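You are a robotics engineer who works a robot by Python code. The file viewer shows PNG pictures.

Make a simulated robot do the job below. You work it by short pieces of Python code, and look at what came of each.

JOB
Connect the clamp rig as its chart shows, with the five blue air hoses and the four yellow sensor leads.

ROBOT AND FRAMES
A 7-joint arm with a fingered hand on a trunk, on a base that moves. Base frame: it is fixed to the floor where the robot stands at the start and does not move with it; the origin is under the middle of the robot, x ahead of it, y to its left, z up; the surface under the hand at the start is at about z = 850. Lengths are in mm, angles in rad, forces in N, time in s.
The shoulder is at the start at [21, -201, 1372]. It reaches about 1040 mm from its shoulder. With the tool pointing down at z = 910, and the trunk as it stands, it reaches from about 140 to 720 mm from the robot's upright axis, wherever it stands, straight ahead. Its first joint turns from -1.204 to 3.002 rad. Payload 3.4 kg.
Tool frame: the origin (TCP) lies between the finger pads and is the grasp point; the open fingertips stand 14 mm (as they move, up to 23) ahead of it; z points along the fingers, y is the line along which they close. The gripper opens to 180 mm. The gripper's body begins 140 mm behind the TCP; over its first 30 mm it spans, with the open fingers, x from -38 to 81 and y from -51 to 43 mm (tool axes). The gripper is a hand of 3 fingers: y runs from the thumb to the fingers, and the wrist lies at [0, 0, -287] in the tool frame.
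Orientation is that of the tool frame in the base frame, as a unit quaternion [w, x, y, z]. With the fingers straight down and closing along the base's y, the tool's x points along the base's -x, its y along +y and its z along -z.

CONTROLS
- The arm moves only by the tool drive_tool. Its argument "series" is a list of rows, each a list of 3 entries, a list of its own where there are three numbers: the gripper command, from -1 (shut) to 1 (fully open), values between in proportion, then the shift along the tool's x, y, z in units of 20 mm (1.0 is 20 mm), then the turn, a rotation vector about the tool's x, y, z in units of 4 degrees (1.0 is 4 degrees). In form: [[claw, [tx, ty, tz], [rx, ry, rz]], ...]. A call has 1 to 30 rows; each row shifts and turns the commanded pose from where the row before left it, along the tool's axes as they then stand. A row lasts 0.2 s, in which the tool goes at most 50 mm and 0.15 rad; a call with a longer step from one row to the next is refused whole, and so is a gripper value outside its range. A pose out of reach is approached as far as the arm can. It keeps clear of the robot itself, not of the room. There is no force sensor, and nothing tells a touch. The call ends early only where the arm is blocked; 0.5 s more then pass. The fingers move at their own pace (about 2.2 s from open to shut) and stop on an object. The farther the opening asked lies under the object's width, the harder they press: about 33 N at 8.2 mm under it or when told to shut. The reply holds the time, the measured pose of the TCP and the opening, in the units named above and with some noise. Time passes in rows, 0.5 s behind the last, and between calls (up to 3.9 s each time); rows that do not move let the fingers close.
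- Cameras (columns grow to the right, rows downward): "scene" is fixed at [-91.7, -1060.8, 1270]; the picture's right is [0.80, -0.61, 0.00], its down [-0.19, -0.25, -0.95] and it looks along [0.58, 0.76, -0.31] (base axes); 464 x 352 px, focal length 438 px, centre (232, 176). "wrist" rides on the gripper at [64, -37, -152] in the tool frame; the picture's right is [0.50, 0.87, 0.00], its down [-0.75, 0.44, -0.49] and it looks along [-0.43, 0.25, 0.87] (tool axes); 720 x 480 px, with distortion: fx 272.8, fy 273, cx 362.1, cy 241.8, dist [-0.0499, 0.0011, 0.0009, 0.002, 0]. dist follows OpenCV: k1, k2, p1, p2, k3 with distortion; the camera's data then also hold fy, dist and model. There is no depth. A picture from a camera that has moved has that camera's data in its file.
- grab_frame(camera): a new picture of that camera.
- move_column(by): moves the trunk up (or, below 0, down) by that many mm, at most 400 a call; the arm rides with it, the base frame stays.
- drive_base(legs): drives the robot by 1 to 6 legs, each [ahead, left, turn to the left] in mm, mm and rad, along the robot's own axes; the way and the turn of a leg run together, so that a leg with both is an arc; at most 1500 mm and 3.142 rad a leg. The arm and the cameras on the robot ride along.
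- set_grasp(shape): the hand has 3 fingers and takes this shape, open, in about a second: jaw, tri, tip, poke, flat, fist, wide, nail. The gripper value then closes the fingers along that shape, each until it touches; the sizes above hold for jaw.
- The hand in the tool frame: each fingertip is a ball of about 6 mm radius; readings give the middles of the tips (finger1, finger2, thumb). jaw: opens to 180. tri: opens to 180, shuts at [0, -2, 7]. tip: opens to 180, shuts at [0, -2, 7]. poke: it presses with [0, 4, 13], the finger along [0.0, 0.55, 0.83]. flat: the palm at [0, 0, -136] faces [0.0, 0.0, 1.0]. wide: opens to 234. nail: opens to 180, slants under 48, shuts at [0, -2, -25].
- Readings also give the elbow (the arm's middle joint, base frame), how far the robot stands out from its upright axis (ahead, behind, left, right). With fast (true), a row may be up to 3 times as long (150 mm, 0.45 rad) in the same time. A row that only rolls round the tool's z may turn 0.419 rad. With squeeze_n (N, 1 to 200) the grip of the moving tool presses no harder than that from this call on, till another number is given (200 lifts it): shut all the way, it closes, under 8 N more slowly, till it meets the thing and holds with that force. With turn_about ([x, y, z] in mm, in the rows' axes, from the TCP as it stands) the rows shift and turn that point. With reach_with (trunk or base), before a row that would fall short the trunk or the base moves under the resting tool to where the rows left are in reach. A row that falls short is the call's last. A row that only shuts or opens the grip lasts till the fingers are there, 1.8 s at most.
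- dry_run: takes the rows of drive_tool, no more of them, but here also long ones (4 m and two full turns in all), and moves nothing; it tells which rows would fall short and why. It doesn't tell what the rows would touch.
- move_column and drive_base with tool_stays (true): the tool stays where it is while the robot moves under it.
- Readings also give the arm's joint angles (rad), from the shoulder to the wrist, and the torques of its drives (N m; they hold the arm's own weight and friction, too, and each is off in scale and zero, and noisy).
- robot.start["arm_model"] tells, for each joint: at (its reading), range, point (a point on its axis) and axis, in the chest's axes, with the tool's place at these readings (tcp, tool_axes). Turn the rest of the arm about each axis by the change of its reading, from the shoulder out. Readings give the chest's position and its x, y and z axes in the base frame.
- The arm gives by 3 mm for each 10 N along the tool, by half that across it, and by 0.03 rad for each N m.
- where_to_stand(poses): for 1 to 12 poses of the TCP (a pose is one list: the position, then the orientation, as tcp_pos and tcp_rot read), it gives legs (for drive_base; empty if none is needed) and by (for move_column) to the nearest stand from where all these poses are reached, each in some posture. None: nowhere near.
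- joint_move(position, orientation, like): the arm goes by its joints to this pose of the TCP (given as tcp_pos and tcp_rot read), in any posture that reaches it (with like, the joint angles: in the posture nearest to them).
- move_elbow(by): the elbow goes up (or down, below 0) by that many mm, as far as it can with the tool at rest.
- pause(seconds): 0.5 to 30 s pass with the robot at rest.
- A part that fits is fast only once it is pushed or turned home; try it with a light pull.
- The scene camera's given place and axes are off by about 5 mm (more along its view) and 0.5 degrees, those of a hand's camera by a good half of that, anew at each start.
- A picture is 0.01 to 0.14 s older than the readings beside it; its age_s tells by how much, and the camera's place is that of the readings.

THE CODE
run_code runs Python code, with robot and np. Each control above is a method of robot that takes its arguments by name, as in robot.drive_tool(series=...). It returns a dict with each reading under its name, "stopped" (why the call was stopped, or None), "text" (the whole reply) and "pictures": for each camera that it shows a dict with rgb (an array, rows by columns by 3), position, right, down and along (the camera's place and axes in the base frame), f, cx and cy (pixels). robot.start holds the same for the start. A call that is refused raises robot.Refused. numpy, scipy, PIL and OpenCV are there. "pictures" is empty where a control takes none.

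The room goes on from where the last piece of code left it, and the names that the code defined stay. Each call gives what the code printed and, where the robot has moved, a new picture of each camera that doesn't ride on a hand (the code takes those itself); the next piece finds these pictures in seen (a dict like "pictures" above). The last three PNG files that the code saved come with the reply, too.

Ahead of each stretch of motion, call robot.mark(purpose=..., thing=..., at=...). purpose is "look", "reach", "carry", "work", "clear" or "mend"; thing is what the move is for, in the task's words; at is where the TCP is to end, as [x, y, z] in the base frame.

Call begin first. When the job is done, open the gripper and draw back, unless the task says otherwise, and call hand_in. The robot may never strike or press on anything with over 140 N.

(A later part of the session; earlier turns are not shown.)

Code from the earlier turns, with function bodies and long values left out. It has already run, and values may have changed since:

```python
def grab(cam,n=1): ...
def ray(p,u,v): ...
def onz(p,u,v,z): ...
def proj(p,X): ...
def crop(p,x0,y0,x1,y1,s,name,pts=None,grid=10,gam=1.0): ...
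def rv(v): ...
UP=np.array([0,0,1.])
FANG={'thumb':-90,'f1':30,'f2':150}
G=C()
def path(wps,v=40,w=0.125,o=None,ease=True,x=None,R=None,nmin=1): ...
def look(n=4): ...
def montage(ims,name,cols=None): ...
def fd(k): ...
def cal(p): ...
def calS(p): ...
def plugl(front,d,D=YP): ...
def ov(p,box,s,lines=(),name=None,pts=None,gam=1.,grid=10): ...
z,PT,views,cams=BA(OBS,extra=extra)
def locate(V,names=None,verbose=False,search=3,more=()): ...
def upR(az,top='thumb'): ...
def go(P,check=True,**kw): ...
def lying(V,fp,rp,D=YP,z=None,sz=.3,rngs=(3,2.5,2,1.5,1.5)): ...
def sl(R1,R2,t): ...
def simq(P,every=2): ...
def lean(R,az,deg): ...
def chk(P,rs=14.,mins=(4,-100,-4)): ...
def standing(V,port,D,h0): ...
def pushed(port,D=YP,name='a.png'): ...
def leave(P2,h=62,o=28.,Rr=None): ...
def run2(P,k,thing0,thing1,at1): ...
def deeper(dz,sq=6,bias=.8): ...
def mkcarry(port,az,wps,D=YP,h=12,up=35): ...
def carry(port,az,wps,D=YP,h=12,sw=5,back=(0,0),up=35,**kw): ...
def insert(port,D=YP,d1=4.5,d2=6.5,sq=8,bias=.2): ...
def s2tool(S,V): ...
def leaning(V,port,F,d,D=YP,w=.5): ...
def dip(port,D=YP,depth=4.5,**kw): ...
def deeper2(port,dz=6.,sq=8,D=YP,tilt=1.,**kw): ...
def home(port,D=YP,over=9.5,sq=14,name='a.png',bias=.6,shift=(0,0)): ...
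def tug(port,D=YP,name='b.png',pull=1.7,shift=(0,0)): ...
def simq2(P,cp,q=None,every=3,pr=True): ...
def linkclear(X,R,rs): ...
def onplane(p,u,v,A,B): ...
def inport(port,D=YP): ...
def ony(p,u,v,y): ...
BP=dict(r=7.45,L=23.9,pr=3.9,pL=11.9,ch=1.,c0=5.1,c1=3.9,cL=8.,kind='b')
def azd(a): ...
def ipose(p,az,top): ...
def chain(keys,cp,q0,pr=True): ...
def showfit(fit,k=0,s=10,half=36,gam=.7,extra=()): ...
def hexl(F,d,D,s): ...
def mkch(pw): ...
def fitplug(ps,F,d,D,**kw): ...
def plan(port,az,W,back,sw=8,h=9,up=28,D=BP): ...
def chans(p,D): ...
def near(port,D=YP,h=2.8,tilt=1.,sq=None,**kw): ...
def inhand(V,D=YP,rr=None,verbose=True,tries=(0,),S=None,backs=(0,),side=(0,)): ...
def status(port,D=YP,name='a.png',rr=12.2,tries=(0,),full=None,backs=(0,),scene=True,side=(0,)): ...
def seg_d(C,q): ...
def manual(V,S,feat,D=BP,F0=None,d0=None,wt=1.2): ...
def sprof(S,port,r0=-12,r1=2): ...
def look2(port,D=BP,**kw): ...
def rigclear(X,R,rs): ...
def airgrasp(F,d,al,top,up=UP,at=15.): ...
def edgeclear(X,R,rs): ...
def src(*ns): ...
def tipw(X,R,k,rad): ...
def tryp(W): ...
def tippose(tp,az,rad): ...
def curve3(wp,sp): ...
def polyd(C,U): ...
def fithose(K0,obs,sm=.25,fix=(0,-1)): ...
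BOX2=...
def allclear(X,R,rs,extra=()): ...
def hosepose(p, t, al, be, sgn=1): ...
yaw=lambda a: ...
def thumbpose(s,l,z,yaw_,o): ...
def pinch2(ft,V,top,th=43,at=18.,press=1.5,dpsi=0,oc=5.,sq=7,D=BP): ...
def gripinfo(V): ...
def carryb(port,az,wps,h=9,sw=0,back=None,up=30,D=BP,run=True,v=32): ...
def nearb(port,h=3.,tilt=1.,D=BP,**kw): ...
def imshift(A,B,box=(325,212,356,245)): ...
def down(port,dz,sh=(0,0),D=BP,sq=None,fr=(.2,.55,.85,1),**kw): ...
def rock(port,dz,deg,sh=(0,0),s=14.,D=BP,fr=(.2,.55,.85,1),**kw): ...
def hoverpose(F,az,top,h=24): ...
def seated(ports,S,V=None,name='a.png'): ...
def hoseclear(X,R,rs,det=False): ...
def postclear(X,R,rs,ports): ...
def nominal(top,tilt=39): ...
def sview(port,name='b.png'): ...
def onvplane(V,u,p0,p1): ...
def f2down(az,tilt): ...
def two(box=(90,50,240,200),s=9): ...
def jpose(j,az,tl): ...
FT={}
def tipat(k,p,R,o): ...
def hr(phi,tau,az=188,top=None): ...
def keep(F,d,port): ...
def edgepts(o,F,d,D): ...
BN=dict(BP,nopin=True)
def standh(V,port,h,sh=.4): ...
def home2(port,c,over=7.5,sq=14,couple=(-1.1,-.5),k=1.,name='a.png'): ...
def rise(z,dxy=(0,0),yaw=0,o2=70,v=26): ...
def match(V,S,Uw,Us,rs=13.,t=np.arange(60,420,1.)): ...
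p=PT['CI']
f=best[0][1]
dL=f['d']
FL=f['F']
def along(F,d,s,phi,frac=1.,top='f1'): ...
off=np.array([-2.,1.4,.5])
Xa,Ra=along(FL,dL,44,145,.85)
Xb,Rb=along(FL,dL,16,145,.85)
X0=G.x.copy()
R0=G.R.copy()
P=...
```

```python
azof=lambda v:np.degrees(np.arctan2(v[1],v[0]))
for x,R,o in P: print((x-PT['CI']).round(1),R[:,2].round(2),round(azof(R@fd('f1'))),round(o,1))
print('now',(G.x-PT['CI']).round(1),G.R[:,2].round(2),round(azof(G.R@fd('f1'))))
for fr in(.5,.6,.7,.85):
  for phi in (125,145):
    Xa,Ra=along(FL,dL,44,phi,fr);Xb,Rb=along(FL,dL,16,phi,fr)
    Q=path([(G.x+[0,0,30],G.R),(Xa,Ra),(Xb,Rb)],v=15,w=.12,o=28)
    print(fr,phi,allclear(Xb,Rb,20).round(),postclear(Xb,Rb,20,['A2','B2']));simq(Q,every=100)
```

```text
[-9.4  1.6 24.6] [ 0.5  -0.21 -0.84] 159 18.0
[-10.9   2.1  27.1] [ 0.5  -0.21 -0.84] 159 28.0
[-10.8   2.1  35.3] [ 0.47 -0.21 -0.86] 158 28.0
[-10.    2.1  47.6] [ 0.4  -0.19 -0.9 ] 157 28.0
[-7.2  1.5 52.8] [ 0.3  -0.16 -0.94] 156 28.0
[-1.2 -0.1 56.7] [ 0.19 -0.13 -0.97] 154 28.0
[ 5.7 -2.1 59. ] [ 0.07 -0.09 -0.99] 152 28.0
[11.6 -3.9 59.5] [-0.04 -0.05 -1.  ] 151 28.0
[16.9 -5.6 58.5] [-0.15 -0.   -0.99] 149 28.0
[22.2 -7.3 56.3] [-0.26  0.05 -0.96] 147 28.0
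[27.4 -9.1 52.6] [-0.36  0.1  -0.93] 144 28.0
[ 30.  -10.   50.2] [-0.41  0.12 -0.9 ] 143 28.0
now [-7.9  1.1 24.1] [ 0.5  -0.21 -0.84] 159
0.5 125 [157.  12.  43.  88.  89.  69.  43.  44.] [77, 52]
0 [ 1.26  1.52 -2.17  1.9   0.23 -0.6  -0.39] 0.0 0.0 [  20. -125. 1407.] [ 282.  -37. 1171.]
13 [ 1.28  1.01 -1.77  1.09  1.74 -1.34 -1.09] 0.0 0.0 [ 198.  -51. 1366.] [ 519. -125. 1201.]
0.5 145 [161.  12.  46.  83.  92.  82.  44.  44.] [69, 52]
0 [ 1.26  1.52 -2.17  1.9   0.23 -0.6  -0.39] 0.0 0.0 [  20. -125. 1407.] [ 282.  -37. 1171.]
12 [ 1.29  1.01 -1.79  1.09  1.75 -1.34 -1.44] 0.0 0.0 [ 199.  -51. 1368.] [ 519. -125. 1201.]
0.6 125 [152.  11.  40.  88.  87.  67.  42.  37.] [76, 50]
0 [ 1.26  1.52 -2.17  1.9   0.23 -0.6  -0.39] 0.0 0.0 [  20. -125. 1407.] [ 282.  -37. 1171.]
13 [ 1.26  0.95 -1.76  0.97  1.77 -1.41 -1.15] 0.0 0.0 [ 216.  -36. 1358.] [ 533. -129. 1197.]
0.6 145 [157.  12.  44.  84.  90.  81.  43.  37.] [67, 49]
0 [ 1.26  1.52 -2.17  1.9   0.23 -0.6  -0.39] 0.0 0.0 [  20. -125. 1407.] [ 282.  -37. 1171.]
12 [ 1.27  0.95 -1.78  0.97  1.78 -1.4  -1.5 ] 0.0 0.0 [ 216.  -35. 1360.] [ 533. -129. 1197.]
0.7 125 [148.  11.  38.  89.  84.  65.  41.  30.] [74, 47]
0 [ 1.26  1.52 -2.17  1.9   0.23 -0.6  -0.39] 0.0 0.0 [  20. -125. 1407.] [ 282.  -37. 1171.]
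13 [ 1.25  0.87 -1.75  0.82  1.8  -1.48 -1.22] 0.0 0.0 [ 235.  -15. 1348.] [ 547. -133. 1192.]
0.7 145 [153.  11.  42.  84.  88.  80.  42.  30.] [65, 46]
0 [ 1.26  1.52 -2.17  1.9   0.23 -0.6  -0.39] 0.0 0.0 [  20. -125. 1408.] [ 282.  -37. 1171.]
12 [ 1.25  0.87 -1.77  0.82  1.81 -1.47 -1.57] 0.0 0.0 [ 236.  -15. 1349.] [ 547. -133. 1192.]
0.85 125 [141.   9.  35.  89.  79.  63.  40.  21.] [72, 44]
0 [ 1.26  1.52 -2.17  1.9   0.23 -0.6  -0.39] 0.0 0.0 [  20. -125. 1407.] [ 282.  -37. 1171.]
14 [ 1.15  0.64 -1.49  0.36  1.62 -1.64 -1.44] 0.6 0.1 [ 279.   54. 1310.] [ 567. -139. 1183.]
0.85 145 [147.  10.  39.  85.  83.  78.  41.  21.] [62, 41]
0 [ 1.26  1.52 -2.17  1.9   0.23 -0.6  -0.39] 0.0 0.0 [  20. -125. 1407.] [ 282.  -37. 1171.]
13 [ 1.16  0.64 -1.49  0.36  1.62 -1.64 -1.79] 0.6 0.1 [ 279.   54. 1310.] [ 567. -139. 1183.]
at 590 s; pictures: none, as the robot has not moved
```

```python
Xa,Ra=along(FL,dL,44,145,.68)
P0=P[:5]
P=P0+path([(PT['CI']+[6,-2,59],sl(P0[-1][1],Ra,.45)),(Xa,Ra)],v=12,w=.125,o=28,x=P0[-1][0],R=P0[-1][1],ease=False)
for x,R,o in P: print((x-PT['CI']).round(1),R[:,2].round(2),round(azof(R@fd('f1'))),round(o,1),[ (tipat(k,[0,0,0],R,o)*-1+x-PT['CI']).round().tolist() for k in('f1','f2','thumb')])
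if chk(P,19):
    robot.mark(purpose='mend',thing='first blue air hose: regrip the plug leaning in CLAMP IN',at=Xa.tolist())
    go(P)
    V=locate(cal(look(6)));G.V=V
    ft=fitplug([V],FL,dL,BN,prior=lambda F,d:np.r_[((F+d*(F[2]-PT['CI'][2]+1)/-d[2])-PT['CI'])[:2]/.8]);print(ft['F']-PT['CI'],ft['d'],ft['n'],ft['rms'])
    S=calS(grab('scene',24));u=proj(S,PT['CI'])[0]
    montage([showfit(ft,s=8,half=45),ov(S,(u[0]-18,u[1]-26,u[0]+18,u[1]+10),20,plugl(ft['F'],ft['d'],BP)[:2],gam=.6,grid=5)],'a.png');crop(V,0,0,720,480,2,'b.png',grid=50,gam=.8)
```

```text
[-9.4  1.6 24.6] [ 0.5  -0.21 -0.84] 159 18.0 [[-18.0, 5.0, 11.0], [5.0, 10.0, 23.0], [-5.0, -14.0, 23.0]]
[-10.9   2.1  27.1] [ 0.5  -0.21 -0.84] 159 28.0 [[-23.0, 7.0, 10.0], [7.0, 14.0, 26.0], [-6.0, -18.0, 27.0]]
[-10.8   2.1  35.3] [ 0.47 -0.21 -0.86] 158 28.0 [[-23.0, 7.0, 19.0], [7.0, 14.0, 34.0], [-6.0, -19.0, 35.0]]
[-10.    2.1  47.6] [ 0.4  -0.19 -0.9 ] 157 28.0 [[-24.0, 8.0, 32.0], [8.0, 13.0, 45.0], [-6.0, -19.0, 46.0]]
[-7.2  1.5 52.8] [ 0.3  -0.16 -0.94] 156 28.0 [[-22.0, 8.0, 39.0], [11.0, 12.0, 49.0], [-4.0, -19.0, 50.0]]
[-2.7  0.4 56.5] [ 0.19 -0.13 -0.97] 154 28 [[-19.0, 8.0, 45.0], [15.0, 11.0, 51.0], [-0.0, -20.0, 52.0]]
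[ 2.2 -1.  58.6] [ 0.08 -0.09 -0.99] 152 28 [[-15.0, 8.0, 49.0], [20.0, 9.0, 52.0], [3.0, -21.0, 53.0]]
[ 7.7 -2.5 58.9] [-0.02 -0.05 -1.  ] 150 28 [[-10.0, 7.0, 52.0], [25.0, 7.0, 51.0], [8.0, -23.0, 53.0]]
[13.7 -4.2 57.8] [-0.13  0.   -0.99] 148 28 [[-4.0, 6.0, 53.0], [30.0, 5.0, 49.0], [12.0, -24.0, 51.0]]
[20.3 -6.2 55.2] [-0.23  0.05 -0.97] 146 28 [[2.0, 5.0, 53.0], [36.0, 3.0, 45.0], [17.0, -26.0, 48.0]]
[27.5 -8.4 50.9] [-0.33  0.1  -0.94] 144 28 [[10.0, 3.0, 51.0], [42.0, 1.0, 39.0], [23.0, -28.0, 43.0]]
rows 11 min clearance chart/rig/table [155.21   1.94  48.44] [10  0  0]
every row is in reach
t 593.0 stop None tcp [ 461.5 -106.2  945.6] err [-0.64  1.15 -2.32] rot err [ 0.55 -0.79 -0.14] open 27.3
  tips [[18.3, 9.7, 8.3], [-17.9, 9.6, 8.5], [-0.6, -21.3, 7.0]] q [1.363, 0.916, -1.873, 0.916, 1.864, -1.454, -1.529]
locate ['SI', 'CI', 'B1', 'A1', 'P', 'SO'] rms px 0.05 tool-cmd [-1.34  1.85 -0.25] [ 0.51 -0.81 -0.22]
[ 2.99 -1.46  5.53] [-0.41  0.2  -0.89] [4] 0.04928837348968355
at 593 s; pictures: scene, a.png, b.png
```

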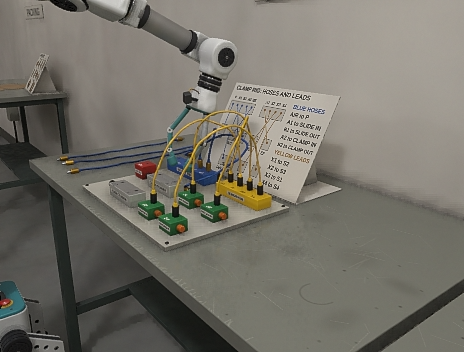

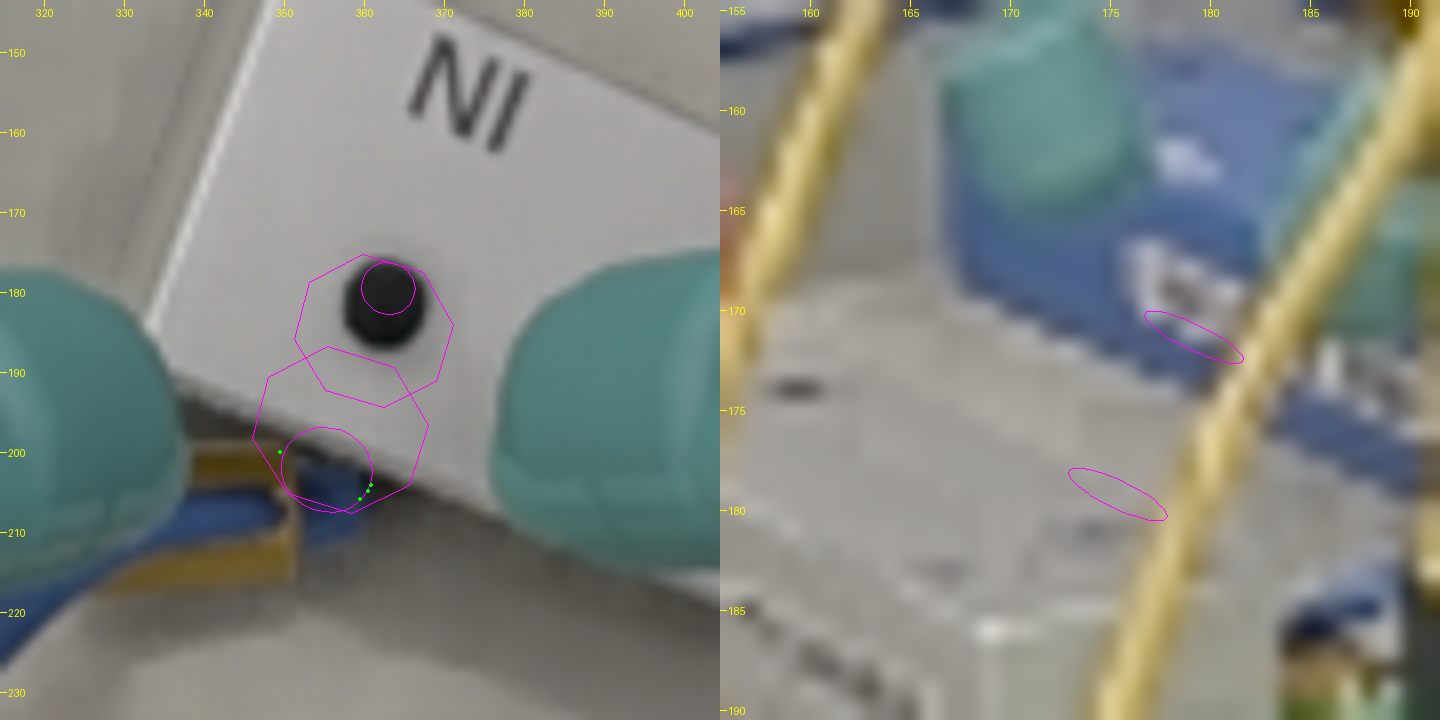

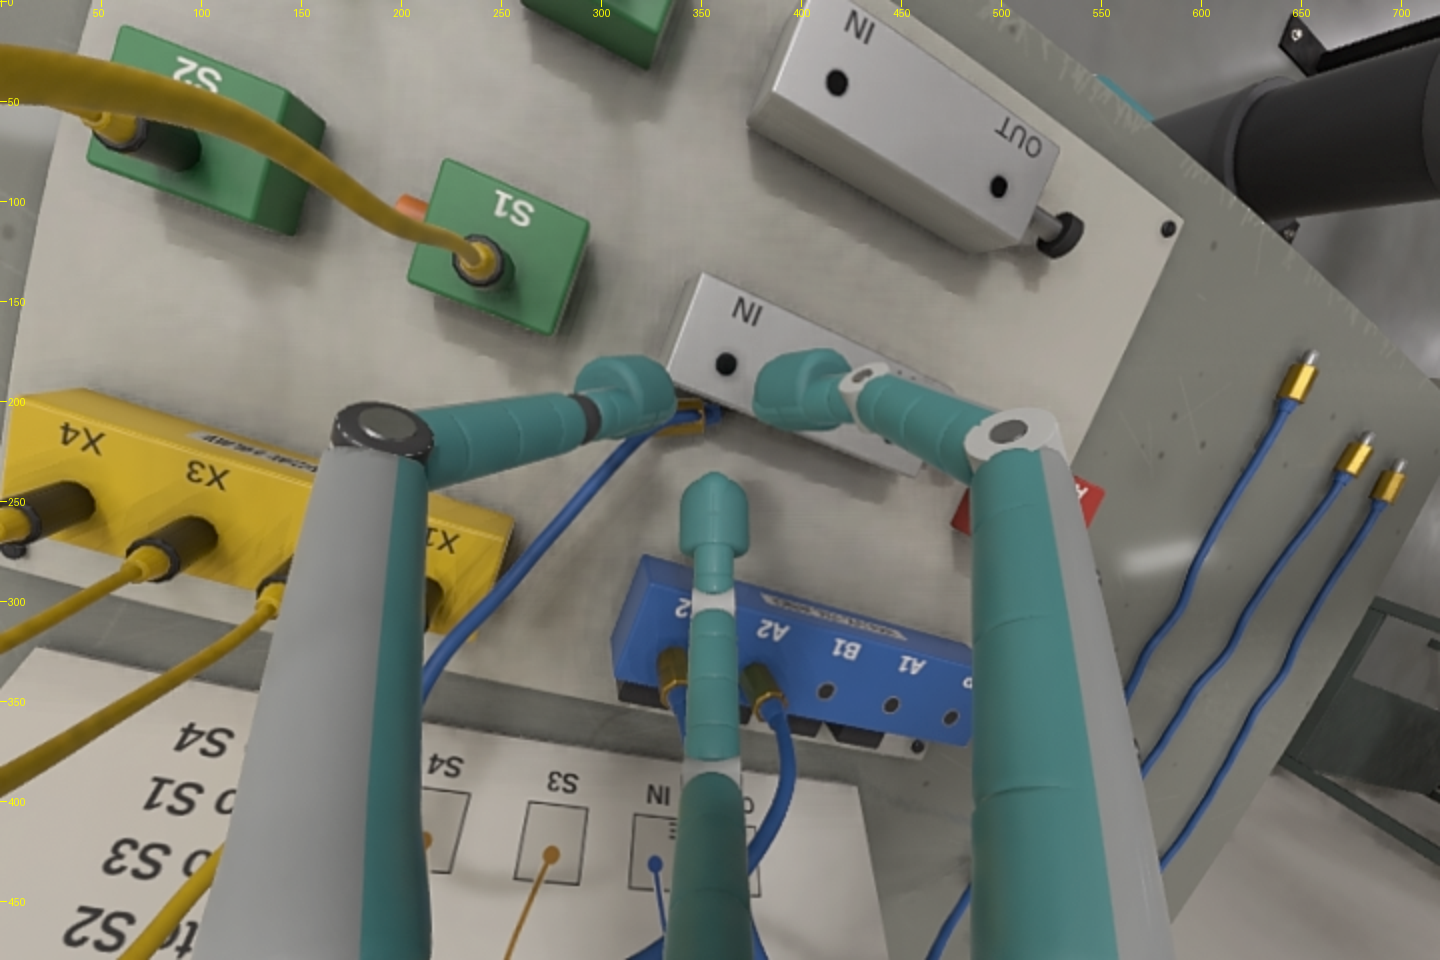

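```python
V=locate(cal(look(8)));G.V=V;S=calS(grab('scene',32));G.S=S
crop(V,290,170,390,250,12,'a.png',grid=10,gam=.7);crop(S,140,90,270,210,10,'b.png',grid=10,gam=.8)
```

```text
locate ['SI', 'CI', 'B1', 'A1', 'P', 'SO'] rms px 0.06 tool-cmd [-1.35  1.85 -0.25] [ 0.51 -0.81 -0.22]
at 593 s; pictures: a.png, b.png
```

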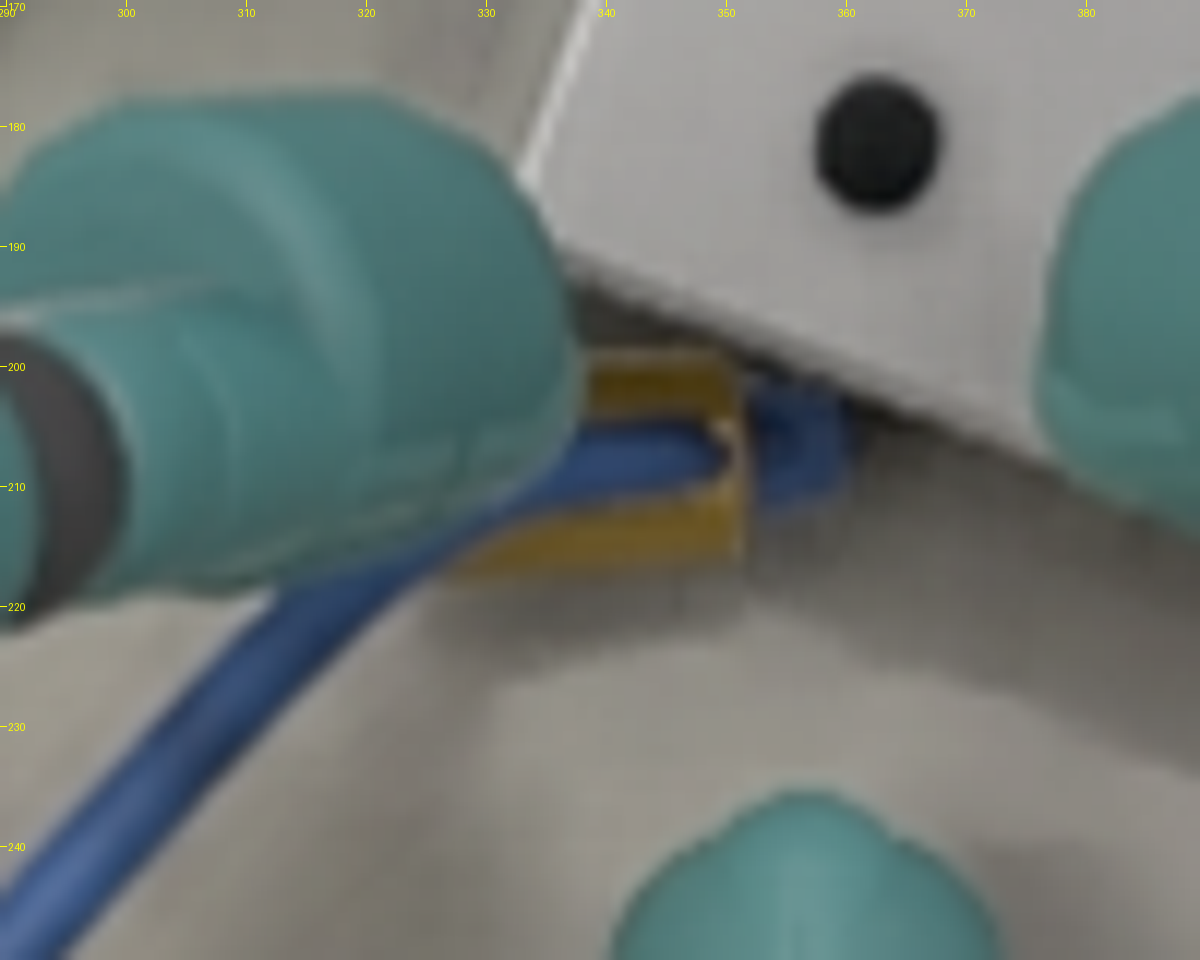

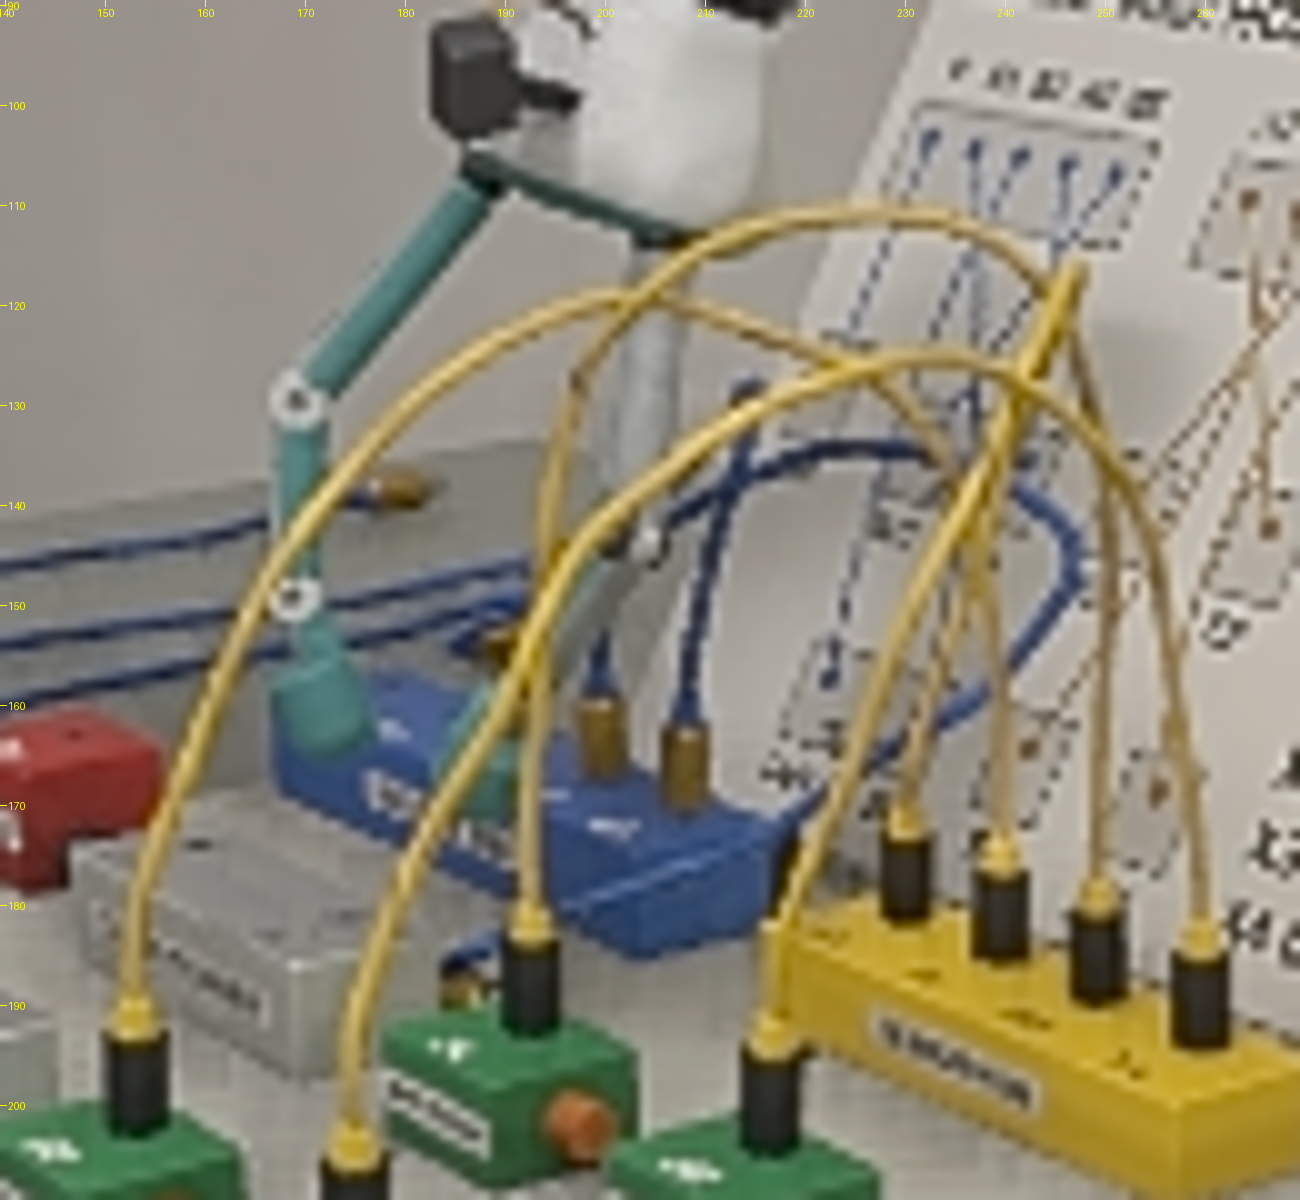

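```python
ZP=863+7.
ft=lying(V,(326,209.5),(351,208),BN,z=ZP);FT['h1f']=ft
showfit(ft,s=10,half=36).save('a.png')
print(BOX2)
for u in[(333.5,185),(336,190),(380,208.5)]:print(u,onz(V,*u,897.))
Us=[(185,186.5),(189,183.7),(200,179),(217,171.8),(221,169),(228,164),(238,159),(243,153),(247,146),(245,141),(240,138),(230,134.5),(224,134.3),(214,137.5),(207,141)]
match(V,S,[(345,208),(330,214),(312,222),(292,243),(270,271),(250,296),(230,320),(213,345)],Us,rs=20.)
```

```text
F [ 468.53 -114.37  869.98] az -65.1 dz 0.22 sd [0.24 0.32 0.3  0.04 0.05] rms 0.67 [42]
[(array([429.5, -59.5, 880. ]), array([24.5, 60.5, 17. ])), (array([559,  10, 880]), array([ 31, 102,  17])), (array([319.5, -61. , 880. ]), array([24.5, 60.5, 17. ])), (array([588., -10., 878.]), array([ 7., 76., 13.])), (array([ 562., -237.,  878.]), array([29., 83., 15.])), (array([ 437., -115.,  857.]), array([174., 240.,   6.]))]
(333.5, 185) [ 445.65 -119.07  897.  ]
(336, 190) [ 448.42 -115.88  897.  ]
(380, 208.5) [448.55 -77.1  897.  ]
(345, 208) []
(330, 214) [([469.0, -111.0, 884.0], 45.5)]
(312, 222) [([479.0, -124.0, 893.0], 41.7)]
(292, 243) [([498.0, -133.0, 901.0], 46.0)]
(270, 271) [([521.0, -142.0, 910.0], 58.3)]
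(250, 296) [([540.0, -149.0, 918.0], 69.2)]
(230, 320) [([507.0, -154.0, 1007.0], 21.7), ([555.0, -156.0, 929.0], 78.0)]
(213, 345) [([517.0, -157.0, 1011.0], 26.6), ([570.0, -161.0, 938.0], 86.6)]
at 593 s; pictures: a.png
```

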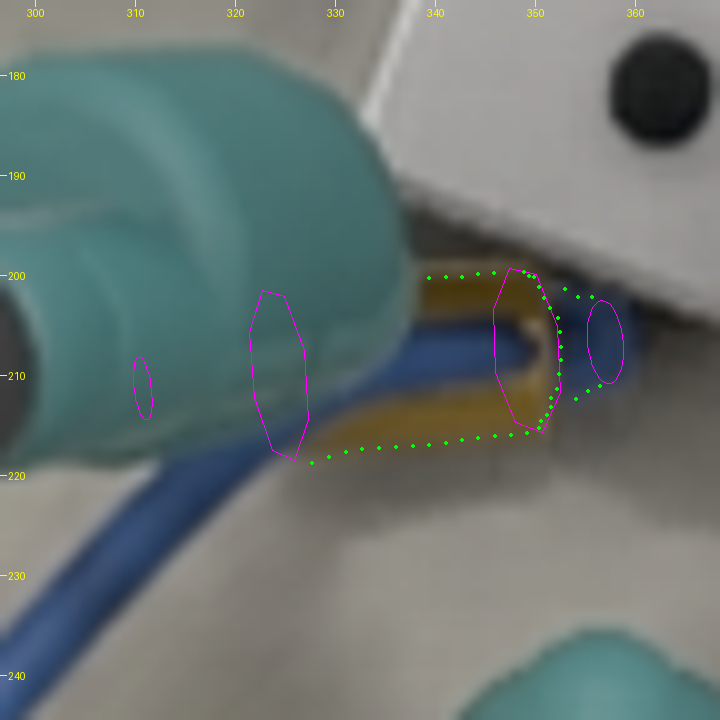

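```python
V1h=V;S1h=S
Hp=np.array([474.5,-118.,889.]);ha=128.
def hosepose(Hp,ha,tau,single='thumb',side=90):
    """pinch across a hose; ha: azimuth toward the plug; the hand leans tau that way"""
    R=lean(upR(ha+side,single),ha,tau)
    return Hp-R@(fd(single)*2.9+[0,0,7]),R
Xg,Rg=hosepose(Hp,ha,25)
print([round(azof(Rg@fd(k))) for k in FANG],Rg[:,2])
for k in FANG:print(k,(Xg-tipat(k,[0,0,0],Rg,24)).round())
print(allclear(Xg,Rg,18).round(),rigclear(Xg,Rg,18))
Xh=Xg+UP*27+azd(ha)*3
P=path([((G.x+Xh)/2+UP*10,sl(G.R,Rg,.6)),(Xh,Rg)],v=15,w=.13,o=[26,24])
for x,R,o in P: print(x.round(),allclear(x,R,o/2+6).round())
chk(P,18);simq(P,4)
u=proj(S,Hp)[0]
Q=np.array([(455,-85,870),(469,-111,884),(479,-124,893),(498,-133,901),(521,-142,910),(540,-149,918),(555,-156,929),(570,-161,938)],float)
montage([crop(S,176,170,206,200,24,None,grid=2,gam=.7),ov(S,(176,170,206,200),24,[Q],gam=.7,grid=2)],'a.png');crop(V,280,400,440,480,8,'b.png',grid=10,gam=.7)
```

```text
[-142, 96, -20] [ 0.26 -0.33 -0.91]
thumb [ 463. -127.  889.]
f1 [ 475. -100.  882.]
f2 [ 493. -122.  896.]
[147.   3.  38.  80.  84.  43.  13.  65.] [ 2.8 37.6 80.3 13.  93.3]
[ 463. -107.  948.] [157.  37.  55. 106.  92.  81.  67.  40.]
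[ 463. -108.  948.] [159.  38.  56. 107.  93.  79.  68.  49.]
[ 464. -108.  947.] [160.  38.  56. 109.  95.  77.  68.  58.]
[ 465. -109.  947.] [161.  37.  57. 110.  97.  75.  69.  68.]
[ 467. -109.  946.] [163.  35.  57. 112.  99.  73.  69.  70.]
[ 468. -109.  945.] [164.  32.  57. 113. 101.  71.  66.  70.]
[ 469. -110.  942.] [165.  29.  56. 109. 101.  68.  61.  69.]
[ 471. -111.  935.] [164.  23.  53. 103.  99.  63.  54.  68.]
[ 472. -111.  927.] [161.  17.  49.  95.  97.  58.  45.  68.]
[ 473. -112.  922.] [160.  14.  48.  92.  96.  55.  40.  68.]
rows 10 min clearance chart/rig/table [157.58   6.01  52.51] [0 9 9]
every row is in reach
0 [ 1.36  0.93 -1.87  0.94  1.84 -1.42 -1.47] 0.0 0.0 [ 228.  -33. 1376.] [ 547. -134. 1221.]
4 [ 1.37  1.23 -1.88  1.52  1.46 -1.09 -0.73] 0.0 0.0 [ 134.  -95. 1398.] [ 464.  -93. 1233.]
8 [ 1.2   1.31 -1.87  1.75  0.83 -0.95  0.13] 0.0 0.0 [ 100. -106. 1382.] [ 403.  -25. 1192.]
9 [ 1.16  1.3  -1.87  1.76  0.75 -0.96  0.24] 0.0 0.0 [ 101. -105. 1377.] [ 398.  -16. 1183.]
at 593 s; pictures: scene, a.png, b.png
```

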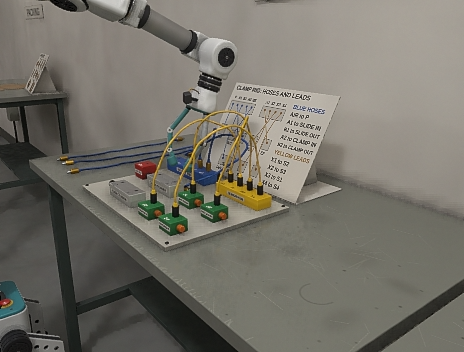

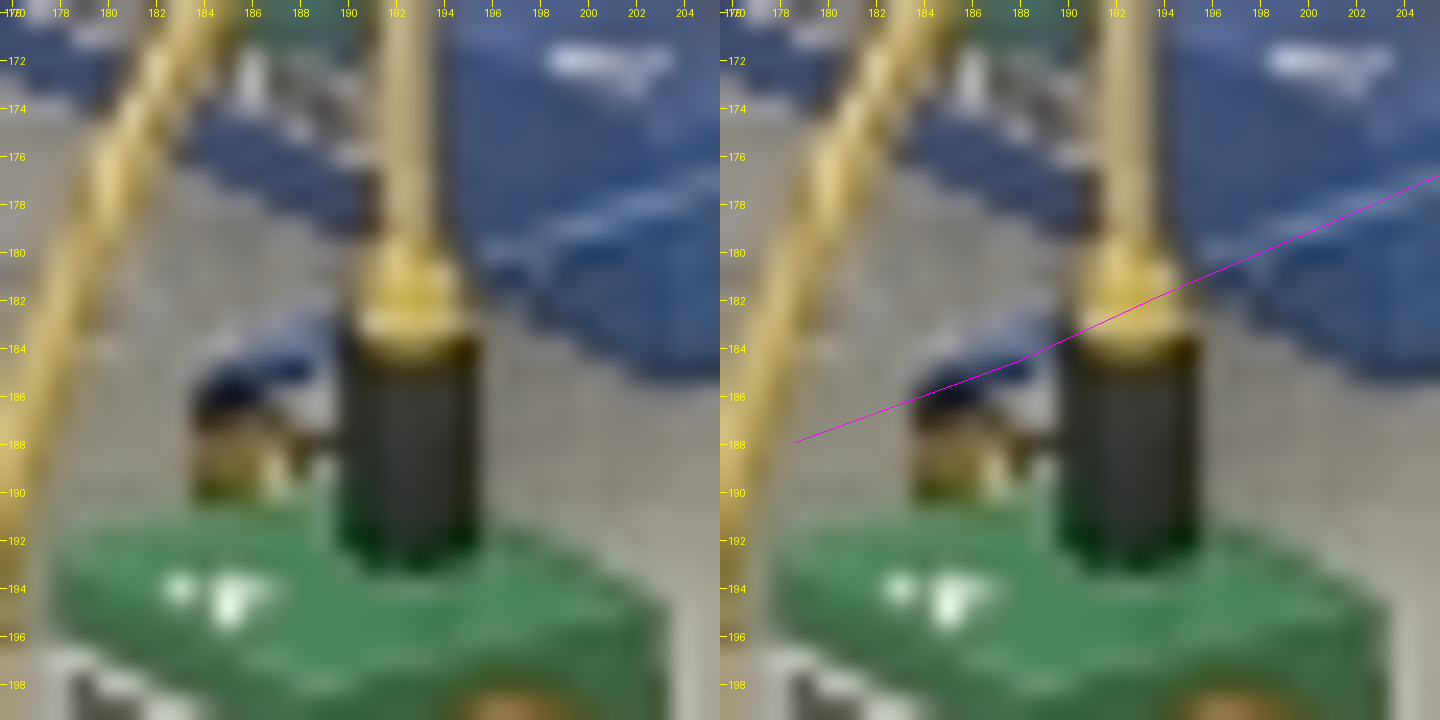

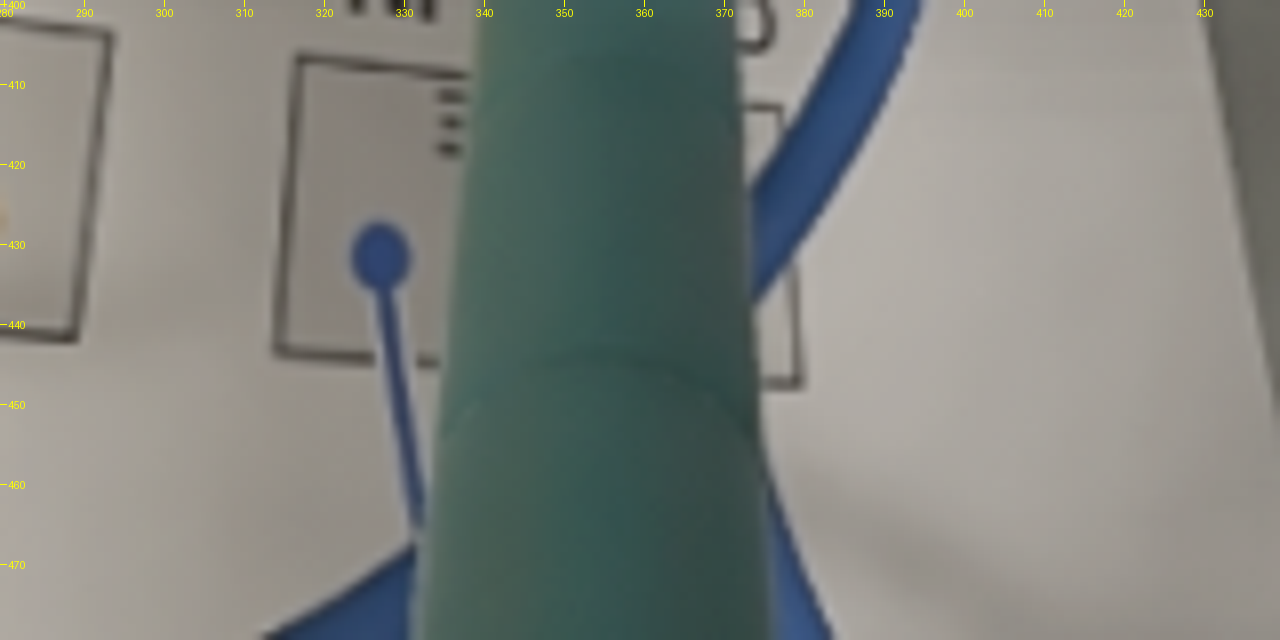

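```python
robot.mark(purpose='mend',thing='first blue air hose: take it just behind the fallen plug',at=Xg.tolist())
go(P)
V=locate(cal(look(6)));G.V=V
ov(V,(290,150,440,290),8,[Q]+plugl(FT['h1f']['F'],azd(-65),BP),'a.png',gam=.7);crop(V,0,0,720,480,2,'b.png',grid=50,gam=.8)
```

```text
t 595.6 stop None tcp [ 472.3 -110.7  922.4] err [-0.82  0.82  0.06] rot err [ 0.35 -0.64 -0.13] open 23.7
  tips [[16.0, 8.3, 7.5], [-15.6, 9.2, 8.1], [-0.3, -19.6, 7.5]] q [1.288, 1.297, -2.023, 1.782, 0.731, -0.939, 0.3]
locate ['CI', 'CO', 'B1', 'A1'] rms px 0.12 tool-cmd [-0.66  1.18  0.56] [ 0.07 -0.59 -0.35]
at 596 s; pictures: scene, a.png, b.png
```

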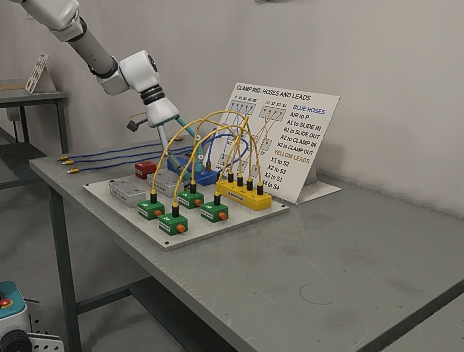

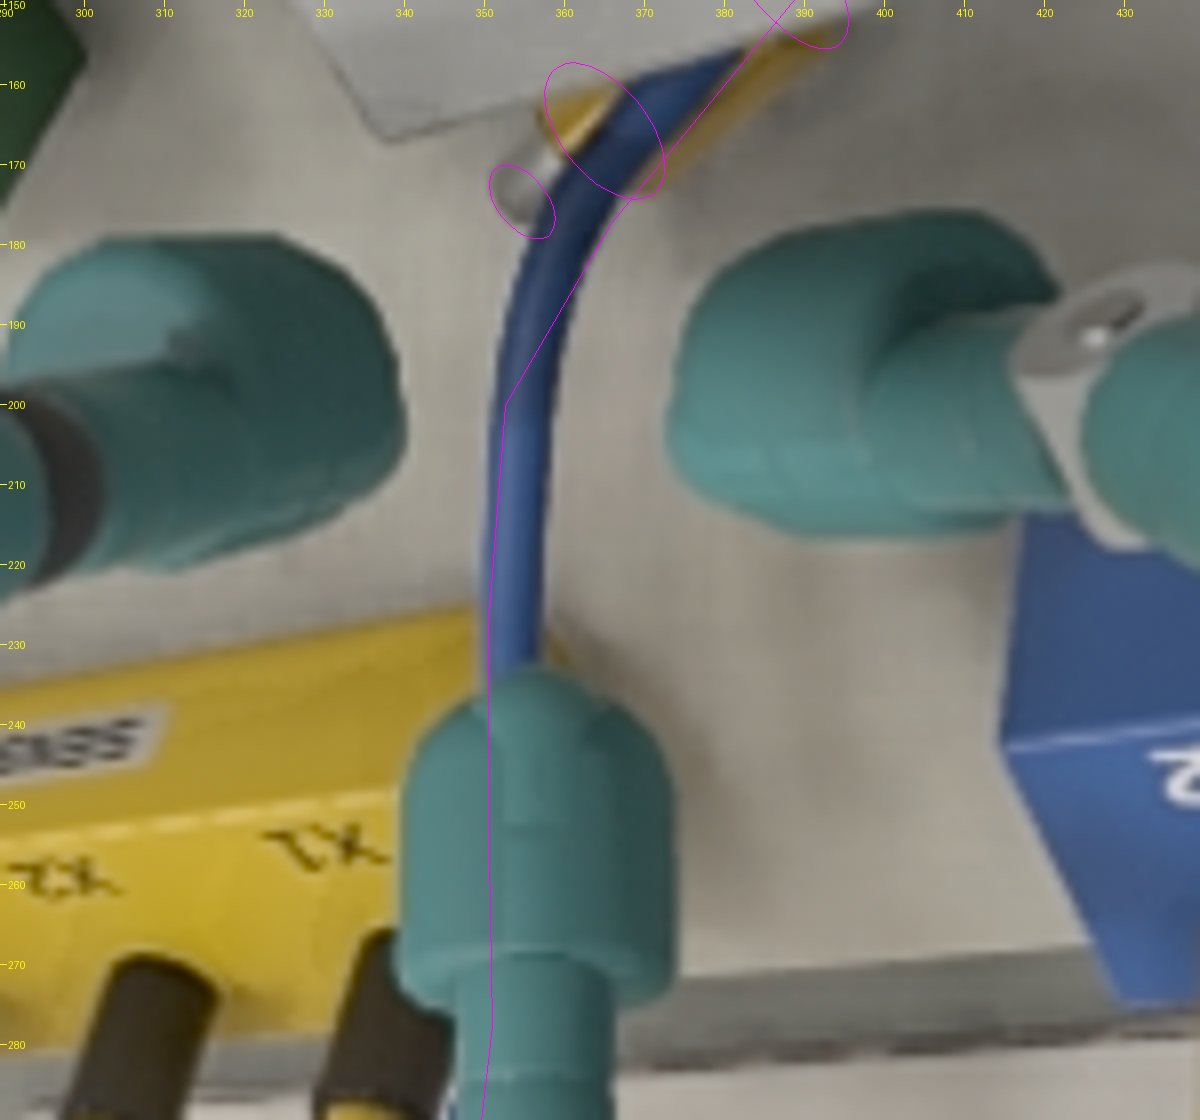

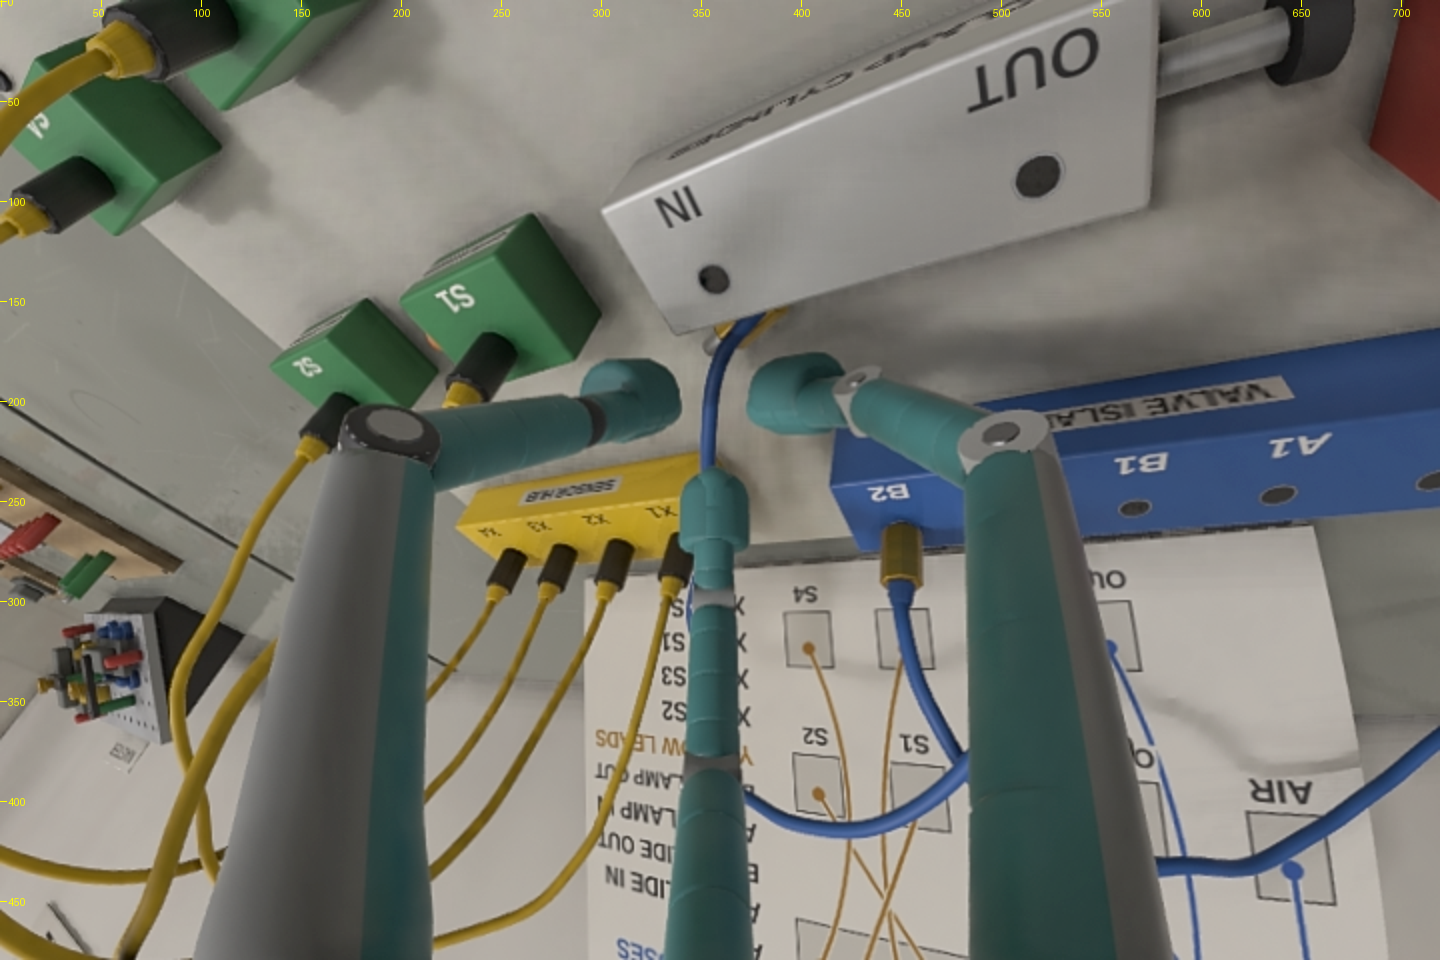

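```python
U1=np.array([(350,207.3),(345,207.7),(338,208.5),(330,212.3),(322,217),(314,222),(305,230.5),(292,244.5),(270,271)],float)
for u in[(378,158),(374,161),(367,167),(361,175),(357.3,185),(355,195),(354,210),(353.3,230)]:
    d=ray(V,*u);t=np.arange(150,300,.25);Qq=np.array(V['position'])+t[:,None]*d;e=np.abs(polyd(U1,proj(V1h,Qq)));j=e.argmin();print(u,Qq[j].round(1),round(e[j],2),proj(S,Qq[j]).round(1))
```

```text
(378, 158) [457.8 -97.7 882.4] 0.01 [[181.8 184.7]]
(374, 161) [ 468.3 -107.9  867. ] 0.0 [[187.3 190.3]]
(367, 167) [ 461.4 -106.9  883.7] 0.91 [[184.7 184.8]]
(361, 175) [ 460.5 -108.9  892.8] 1.34 [[184.7 181.9]]
(357.3, 185) [ 464.  -112.1  897.6] 0.01 [[186.4 180.2]]
(355, 195) [ 473.8 -119.2  894.5] 0.01 [[191.  181.3]]
(354, 210) [ 487.2 -126.6  894.2] 0.01 [[196.7 181.2]]
(353.3, 230) [ 502.7 -133.4  899.1] 0.03 [[203. 179.]]
at 596 s; pictures: none, as the robot has not moved
```

```python
Us=np.array([(180,188.2),(184.5,185.9),(186.5,184.8),(189,183.5),(200,178.6),(217,171.8),(221,169)],float)
for W_,UU in((V,[(378,158),(374,161),(367,167),(361,175),(357.3,185),(355,195),(354,210),(353.3,230)]),(V1h,U1)):
  for u in UU:
    d=ray(W_,*u);t=np.arange(150,300,.25);Qq=np.array(W_['position'])+t[:,None]*d;e=np.abs(polyd(Us,proj(S,Qq)));j=e.argmin();print(u,Qq[j].round(1),round(e[j],2),proj(S,Qq[j]).round(1))
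  print()
```

```text
(378, 158) [460.8 -99.9 877.1] 0.04 [[183.2 186.5]]
(374, 161) [ 461.4 -102.7  878.6] 0.02 [[183.9 186.2]]
(367, 167) [ 462.5 -107.7  881.9] 0.03 [[185.2 185.5]]
(361, 175) [ 465.2 -112.7  885.5] 0.02 [[187.  184.5]]
(357.3, 185) [ 470.  -116.9  889. ] 0.03 [[189.4 183.3]]
(355, 195) [ 475.7 -120.8  892. ] 0.01 [[191.9 182.2]]
(354, 210) [ 485.5 -125.2  896.2] 0.01 [[195.9 180.4]]
(353.3, 230) [ 499.7 -131.2  902.1] 0.04 [[201.6 177.9]]

[350.  207.3] [457.9 -94.9 873.6] 0.03 [[181.4 187.5]]
[345.  207.7] [459.6 -99.5 876.5] 0.01 [[182.8 186.8]]
[338.  208.5] [ 462.2 -105.8  880.7] 0.01 [[184.8 185.7]]
[330.  212.3] [ 467.2 -111.7  885.3] 0.02 [[187.5 184.3]]
[322. 217.] [ 472.6 -117.1  889.6] 0.01 [[190.2 182.9]]
[314. 222.] [ 478.1 -122.1  893.2] 0.01 [[192.9 181.8]]
[305.  230.5] [ 486.2 -126.8  897.3] 0.03 [[196.4 180.2]]
[292.  244.5] [ 498.6 -132.7  902.5] 0.01 [[201.5 178. ]]
[270. 271.] [ 520.9 -141.6  910.3] 0.01 [[210.3 174.5]]
at 596 s; pictures: none, as the robot has not moved
```

```python
Hp=np.array([474.,-119.,891.]);ha=135.
Xg,Rg=hosepose(Hp,ha,25);Xg=Xg+Rg[:,2]*2.;off=V['tool'][0]-G.x;Xg=Xg-off
for k in FANG:print(k,(Xg-tipat(k,[0,0,0],Rg,24)).round())
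print(rigclear(Xg,Rg,18))
P=path([(Xg-Rg[:,2]*10,Rg),(Xg,Rg)],v=11,o=24)
go(P+[(Xg,Rg,24),(Xg,Rg,0.)],squeeze_n=14)
V=locate(cal(look(6)));G.V=V;print(V['tips'])
S=calS(grab('scene',24))
montage([crop(V,310,150,410,250,7,None,gam=.7),crop(S,170,165,210,205,17,None,grid=5,gam=.7)],'a.png')
```

```text
thumb [ 465. -131.  889.]
f1 [ 474. -102.  882.]
f2 [ 494. -122.  895.]
[-1.1 36.6 83.6 12.6 98.7]
t 598.1 stop None tcp [ 476.  -116.2  895. ] err [0.78 0.43 0.03] rot err [ 0.25 -0.47  0.18] open 1.0
  tips [[6.5, 5.2, 7.9], [-8.1, 6.2, 9.3], [-0.2, -9.7, 7.9]] q [1.295, 1.285, -2.107, 1.723, 0.686, -0.799, 0.232]
locate ['CI', 'CO', 'B1', 'A1', 'P'] rms px 0.11 tool-cmd [-0.58  1.54  0.4 ] [ 0.09 -0.56 -0.11]
[[ 6.5  5.2  7.9]
 [-8.1  6.2  9.3]
 [-0.2 -9.7  7.9]]
at 598 s; pictures: scene, a.png
```

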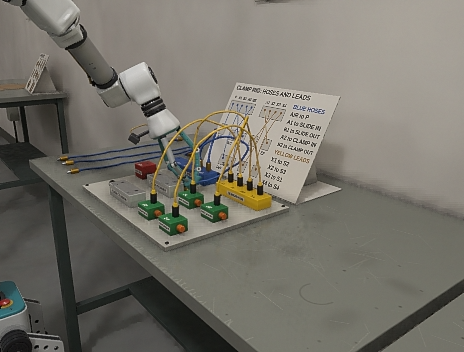

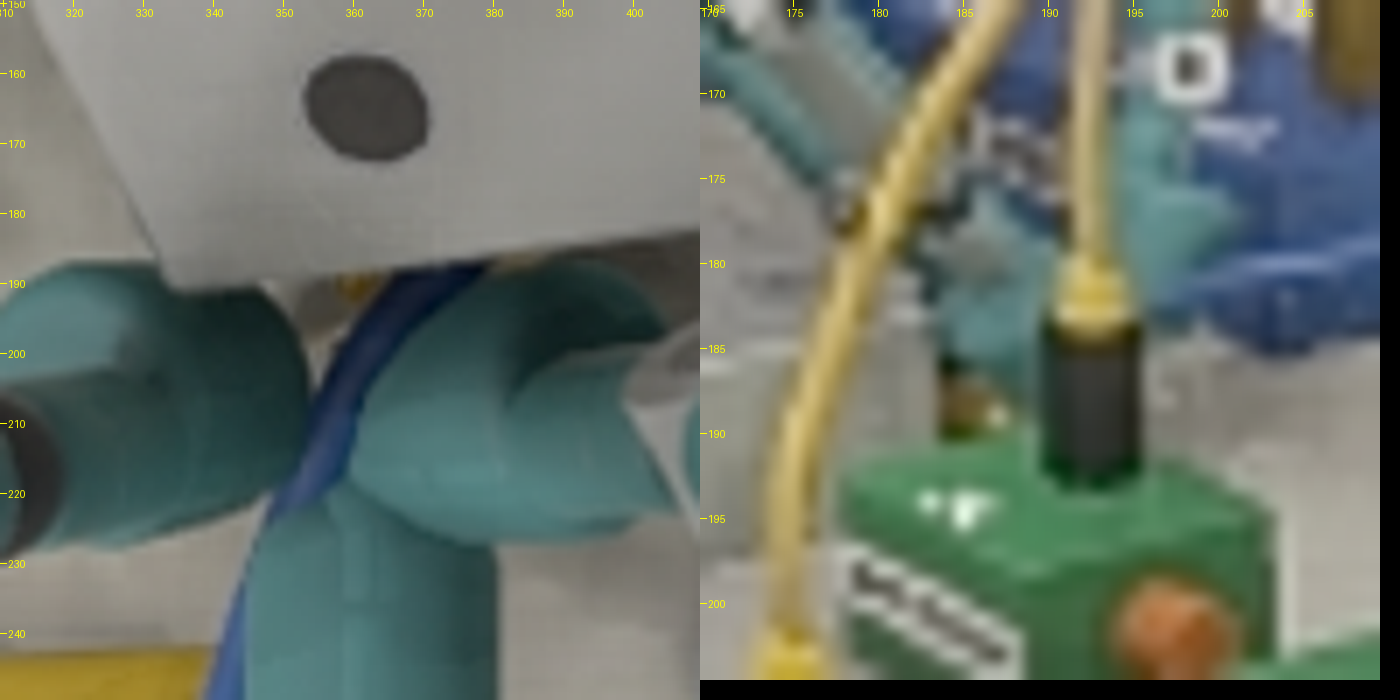

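```python
X0=G.x.copy()
P=path([(X0+[5,1,18],G.R),(X0+[7,0,55],G.R),(X0+[-2,-4,86],G.R),(X0+[-20,-10,93],G.R)],v=13,o=0.)
P+=[P[-1]]*2
print(len(P),allclear(P[-1][0],G.R,9).round())
robot.mark(purpose='carry',thing='first blue air hose to CLAMP IN',at=P[-1][0].tolist())
go(P)
V=locate(cal(look(6)));G.V=V;print(V['tips'])
S=calS(grab('scene',24))
montage([crop(V,310,120,430,240,6,None,gam=.7),crop(S,155,145,195,185,18,None,grid=5,gam=.7)],'a.png');crop(V,0,0,720,480,2,'b.png',grid=50,gam=.8)
```

```text
12 [212.  75. 107. 128. 150. 109. 109.  78.]
t 601.0 stop None tcp [ 454.  -127.2  988.1] err [-1.22 -0.57  0.13] rot err [ 0.25 -0.47  0.18] open 1.1
  tips [[5.7, 4.6, 7.4], [-1.9, 5.6, 6.0], [0.1, -8.8, 8.2]] q [1.419, 1.471, -2.011, 1.934, 0.794, -0.977, 0.045]
locate ['CI', 'CO', 'B1', 'A1', 'P'] rms px 0.07 tool-cmd [-2.32  1.08  0.63] [ 0.18 -0.61 -0.07]
[[ 5.7  4.6  7.4]
 [-1.9  5.6  6. ]
 [ 0.1 -8.8  8.2]]
at 603 s; pictures: scene, a.png, b.png
```

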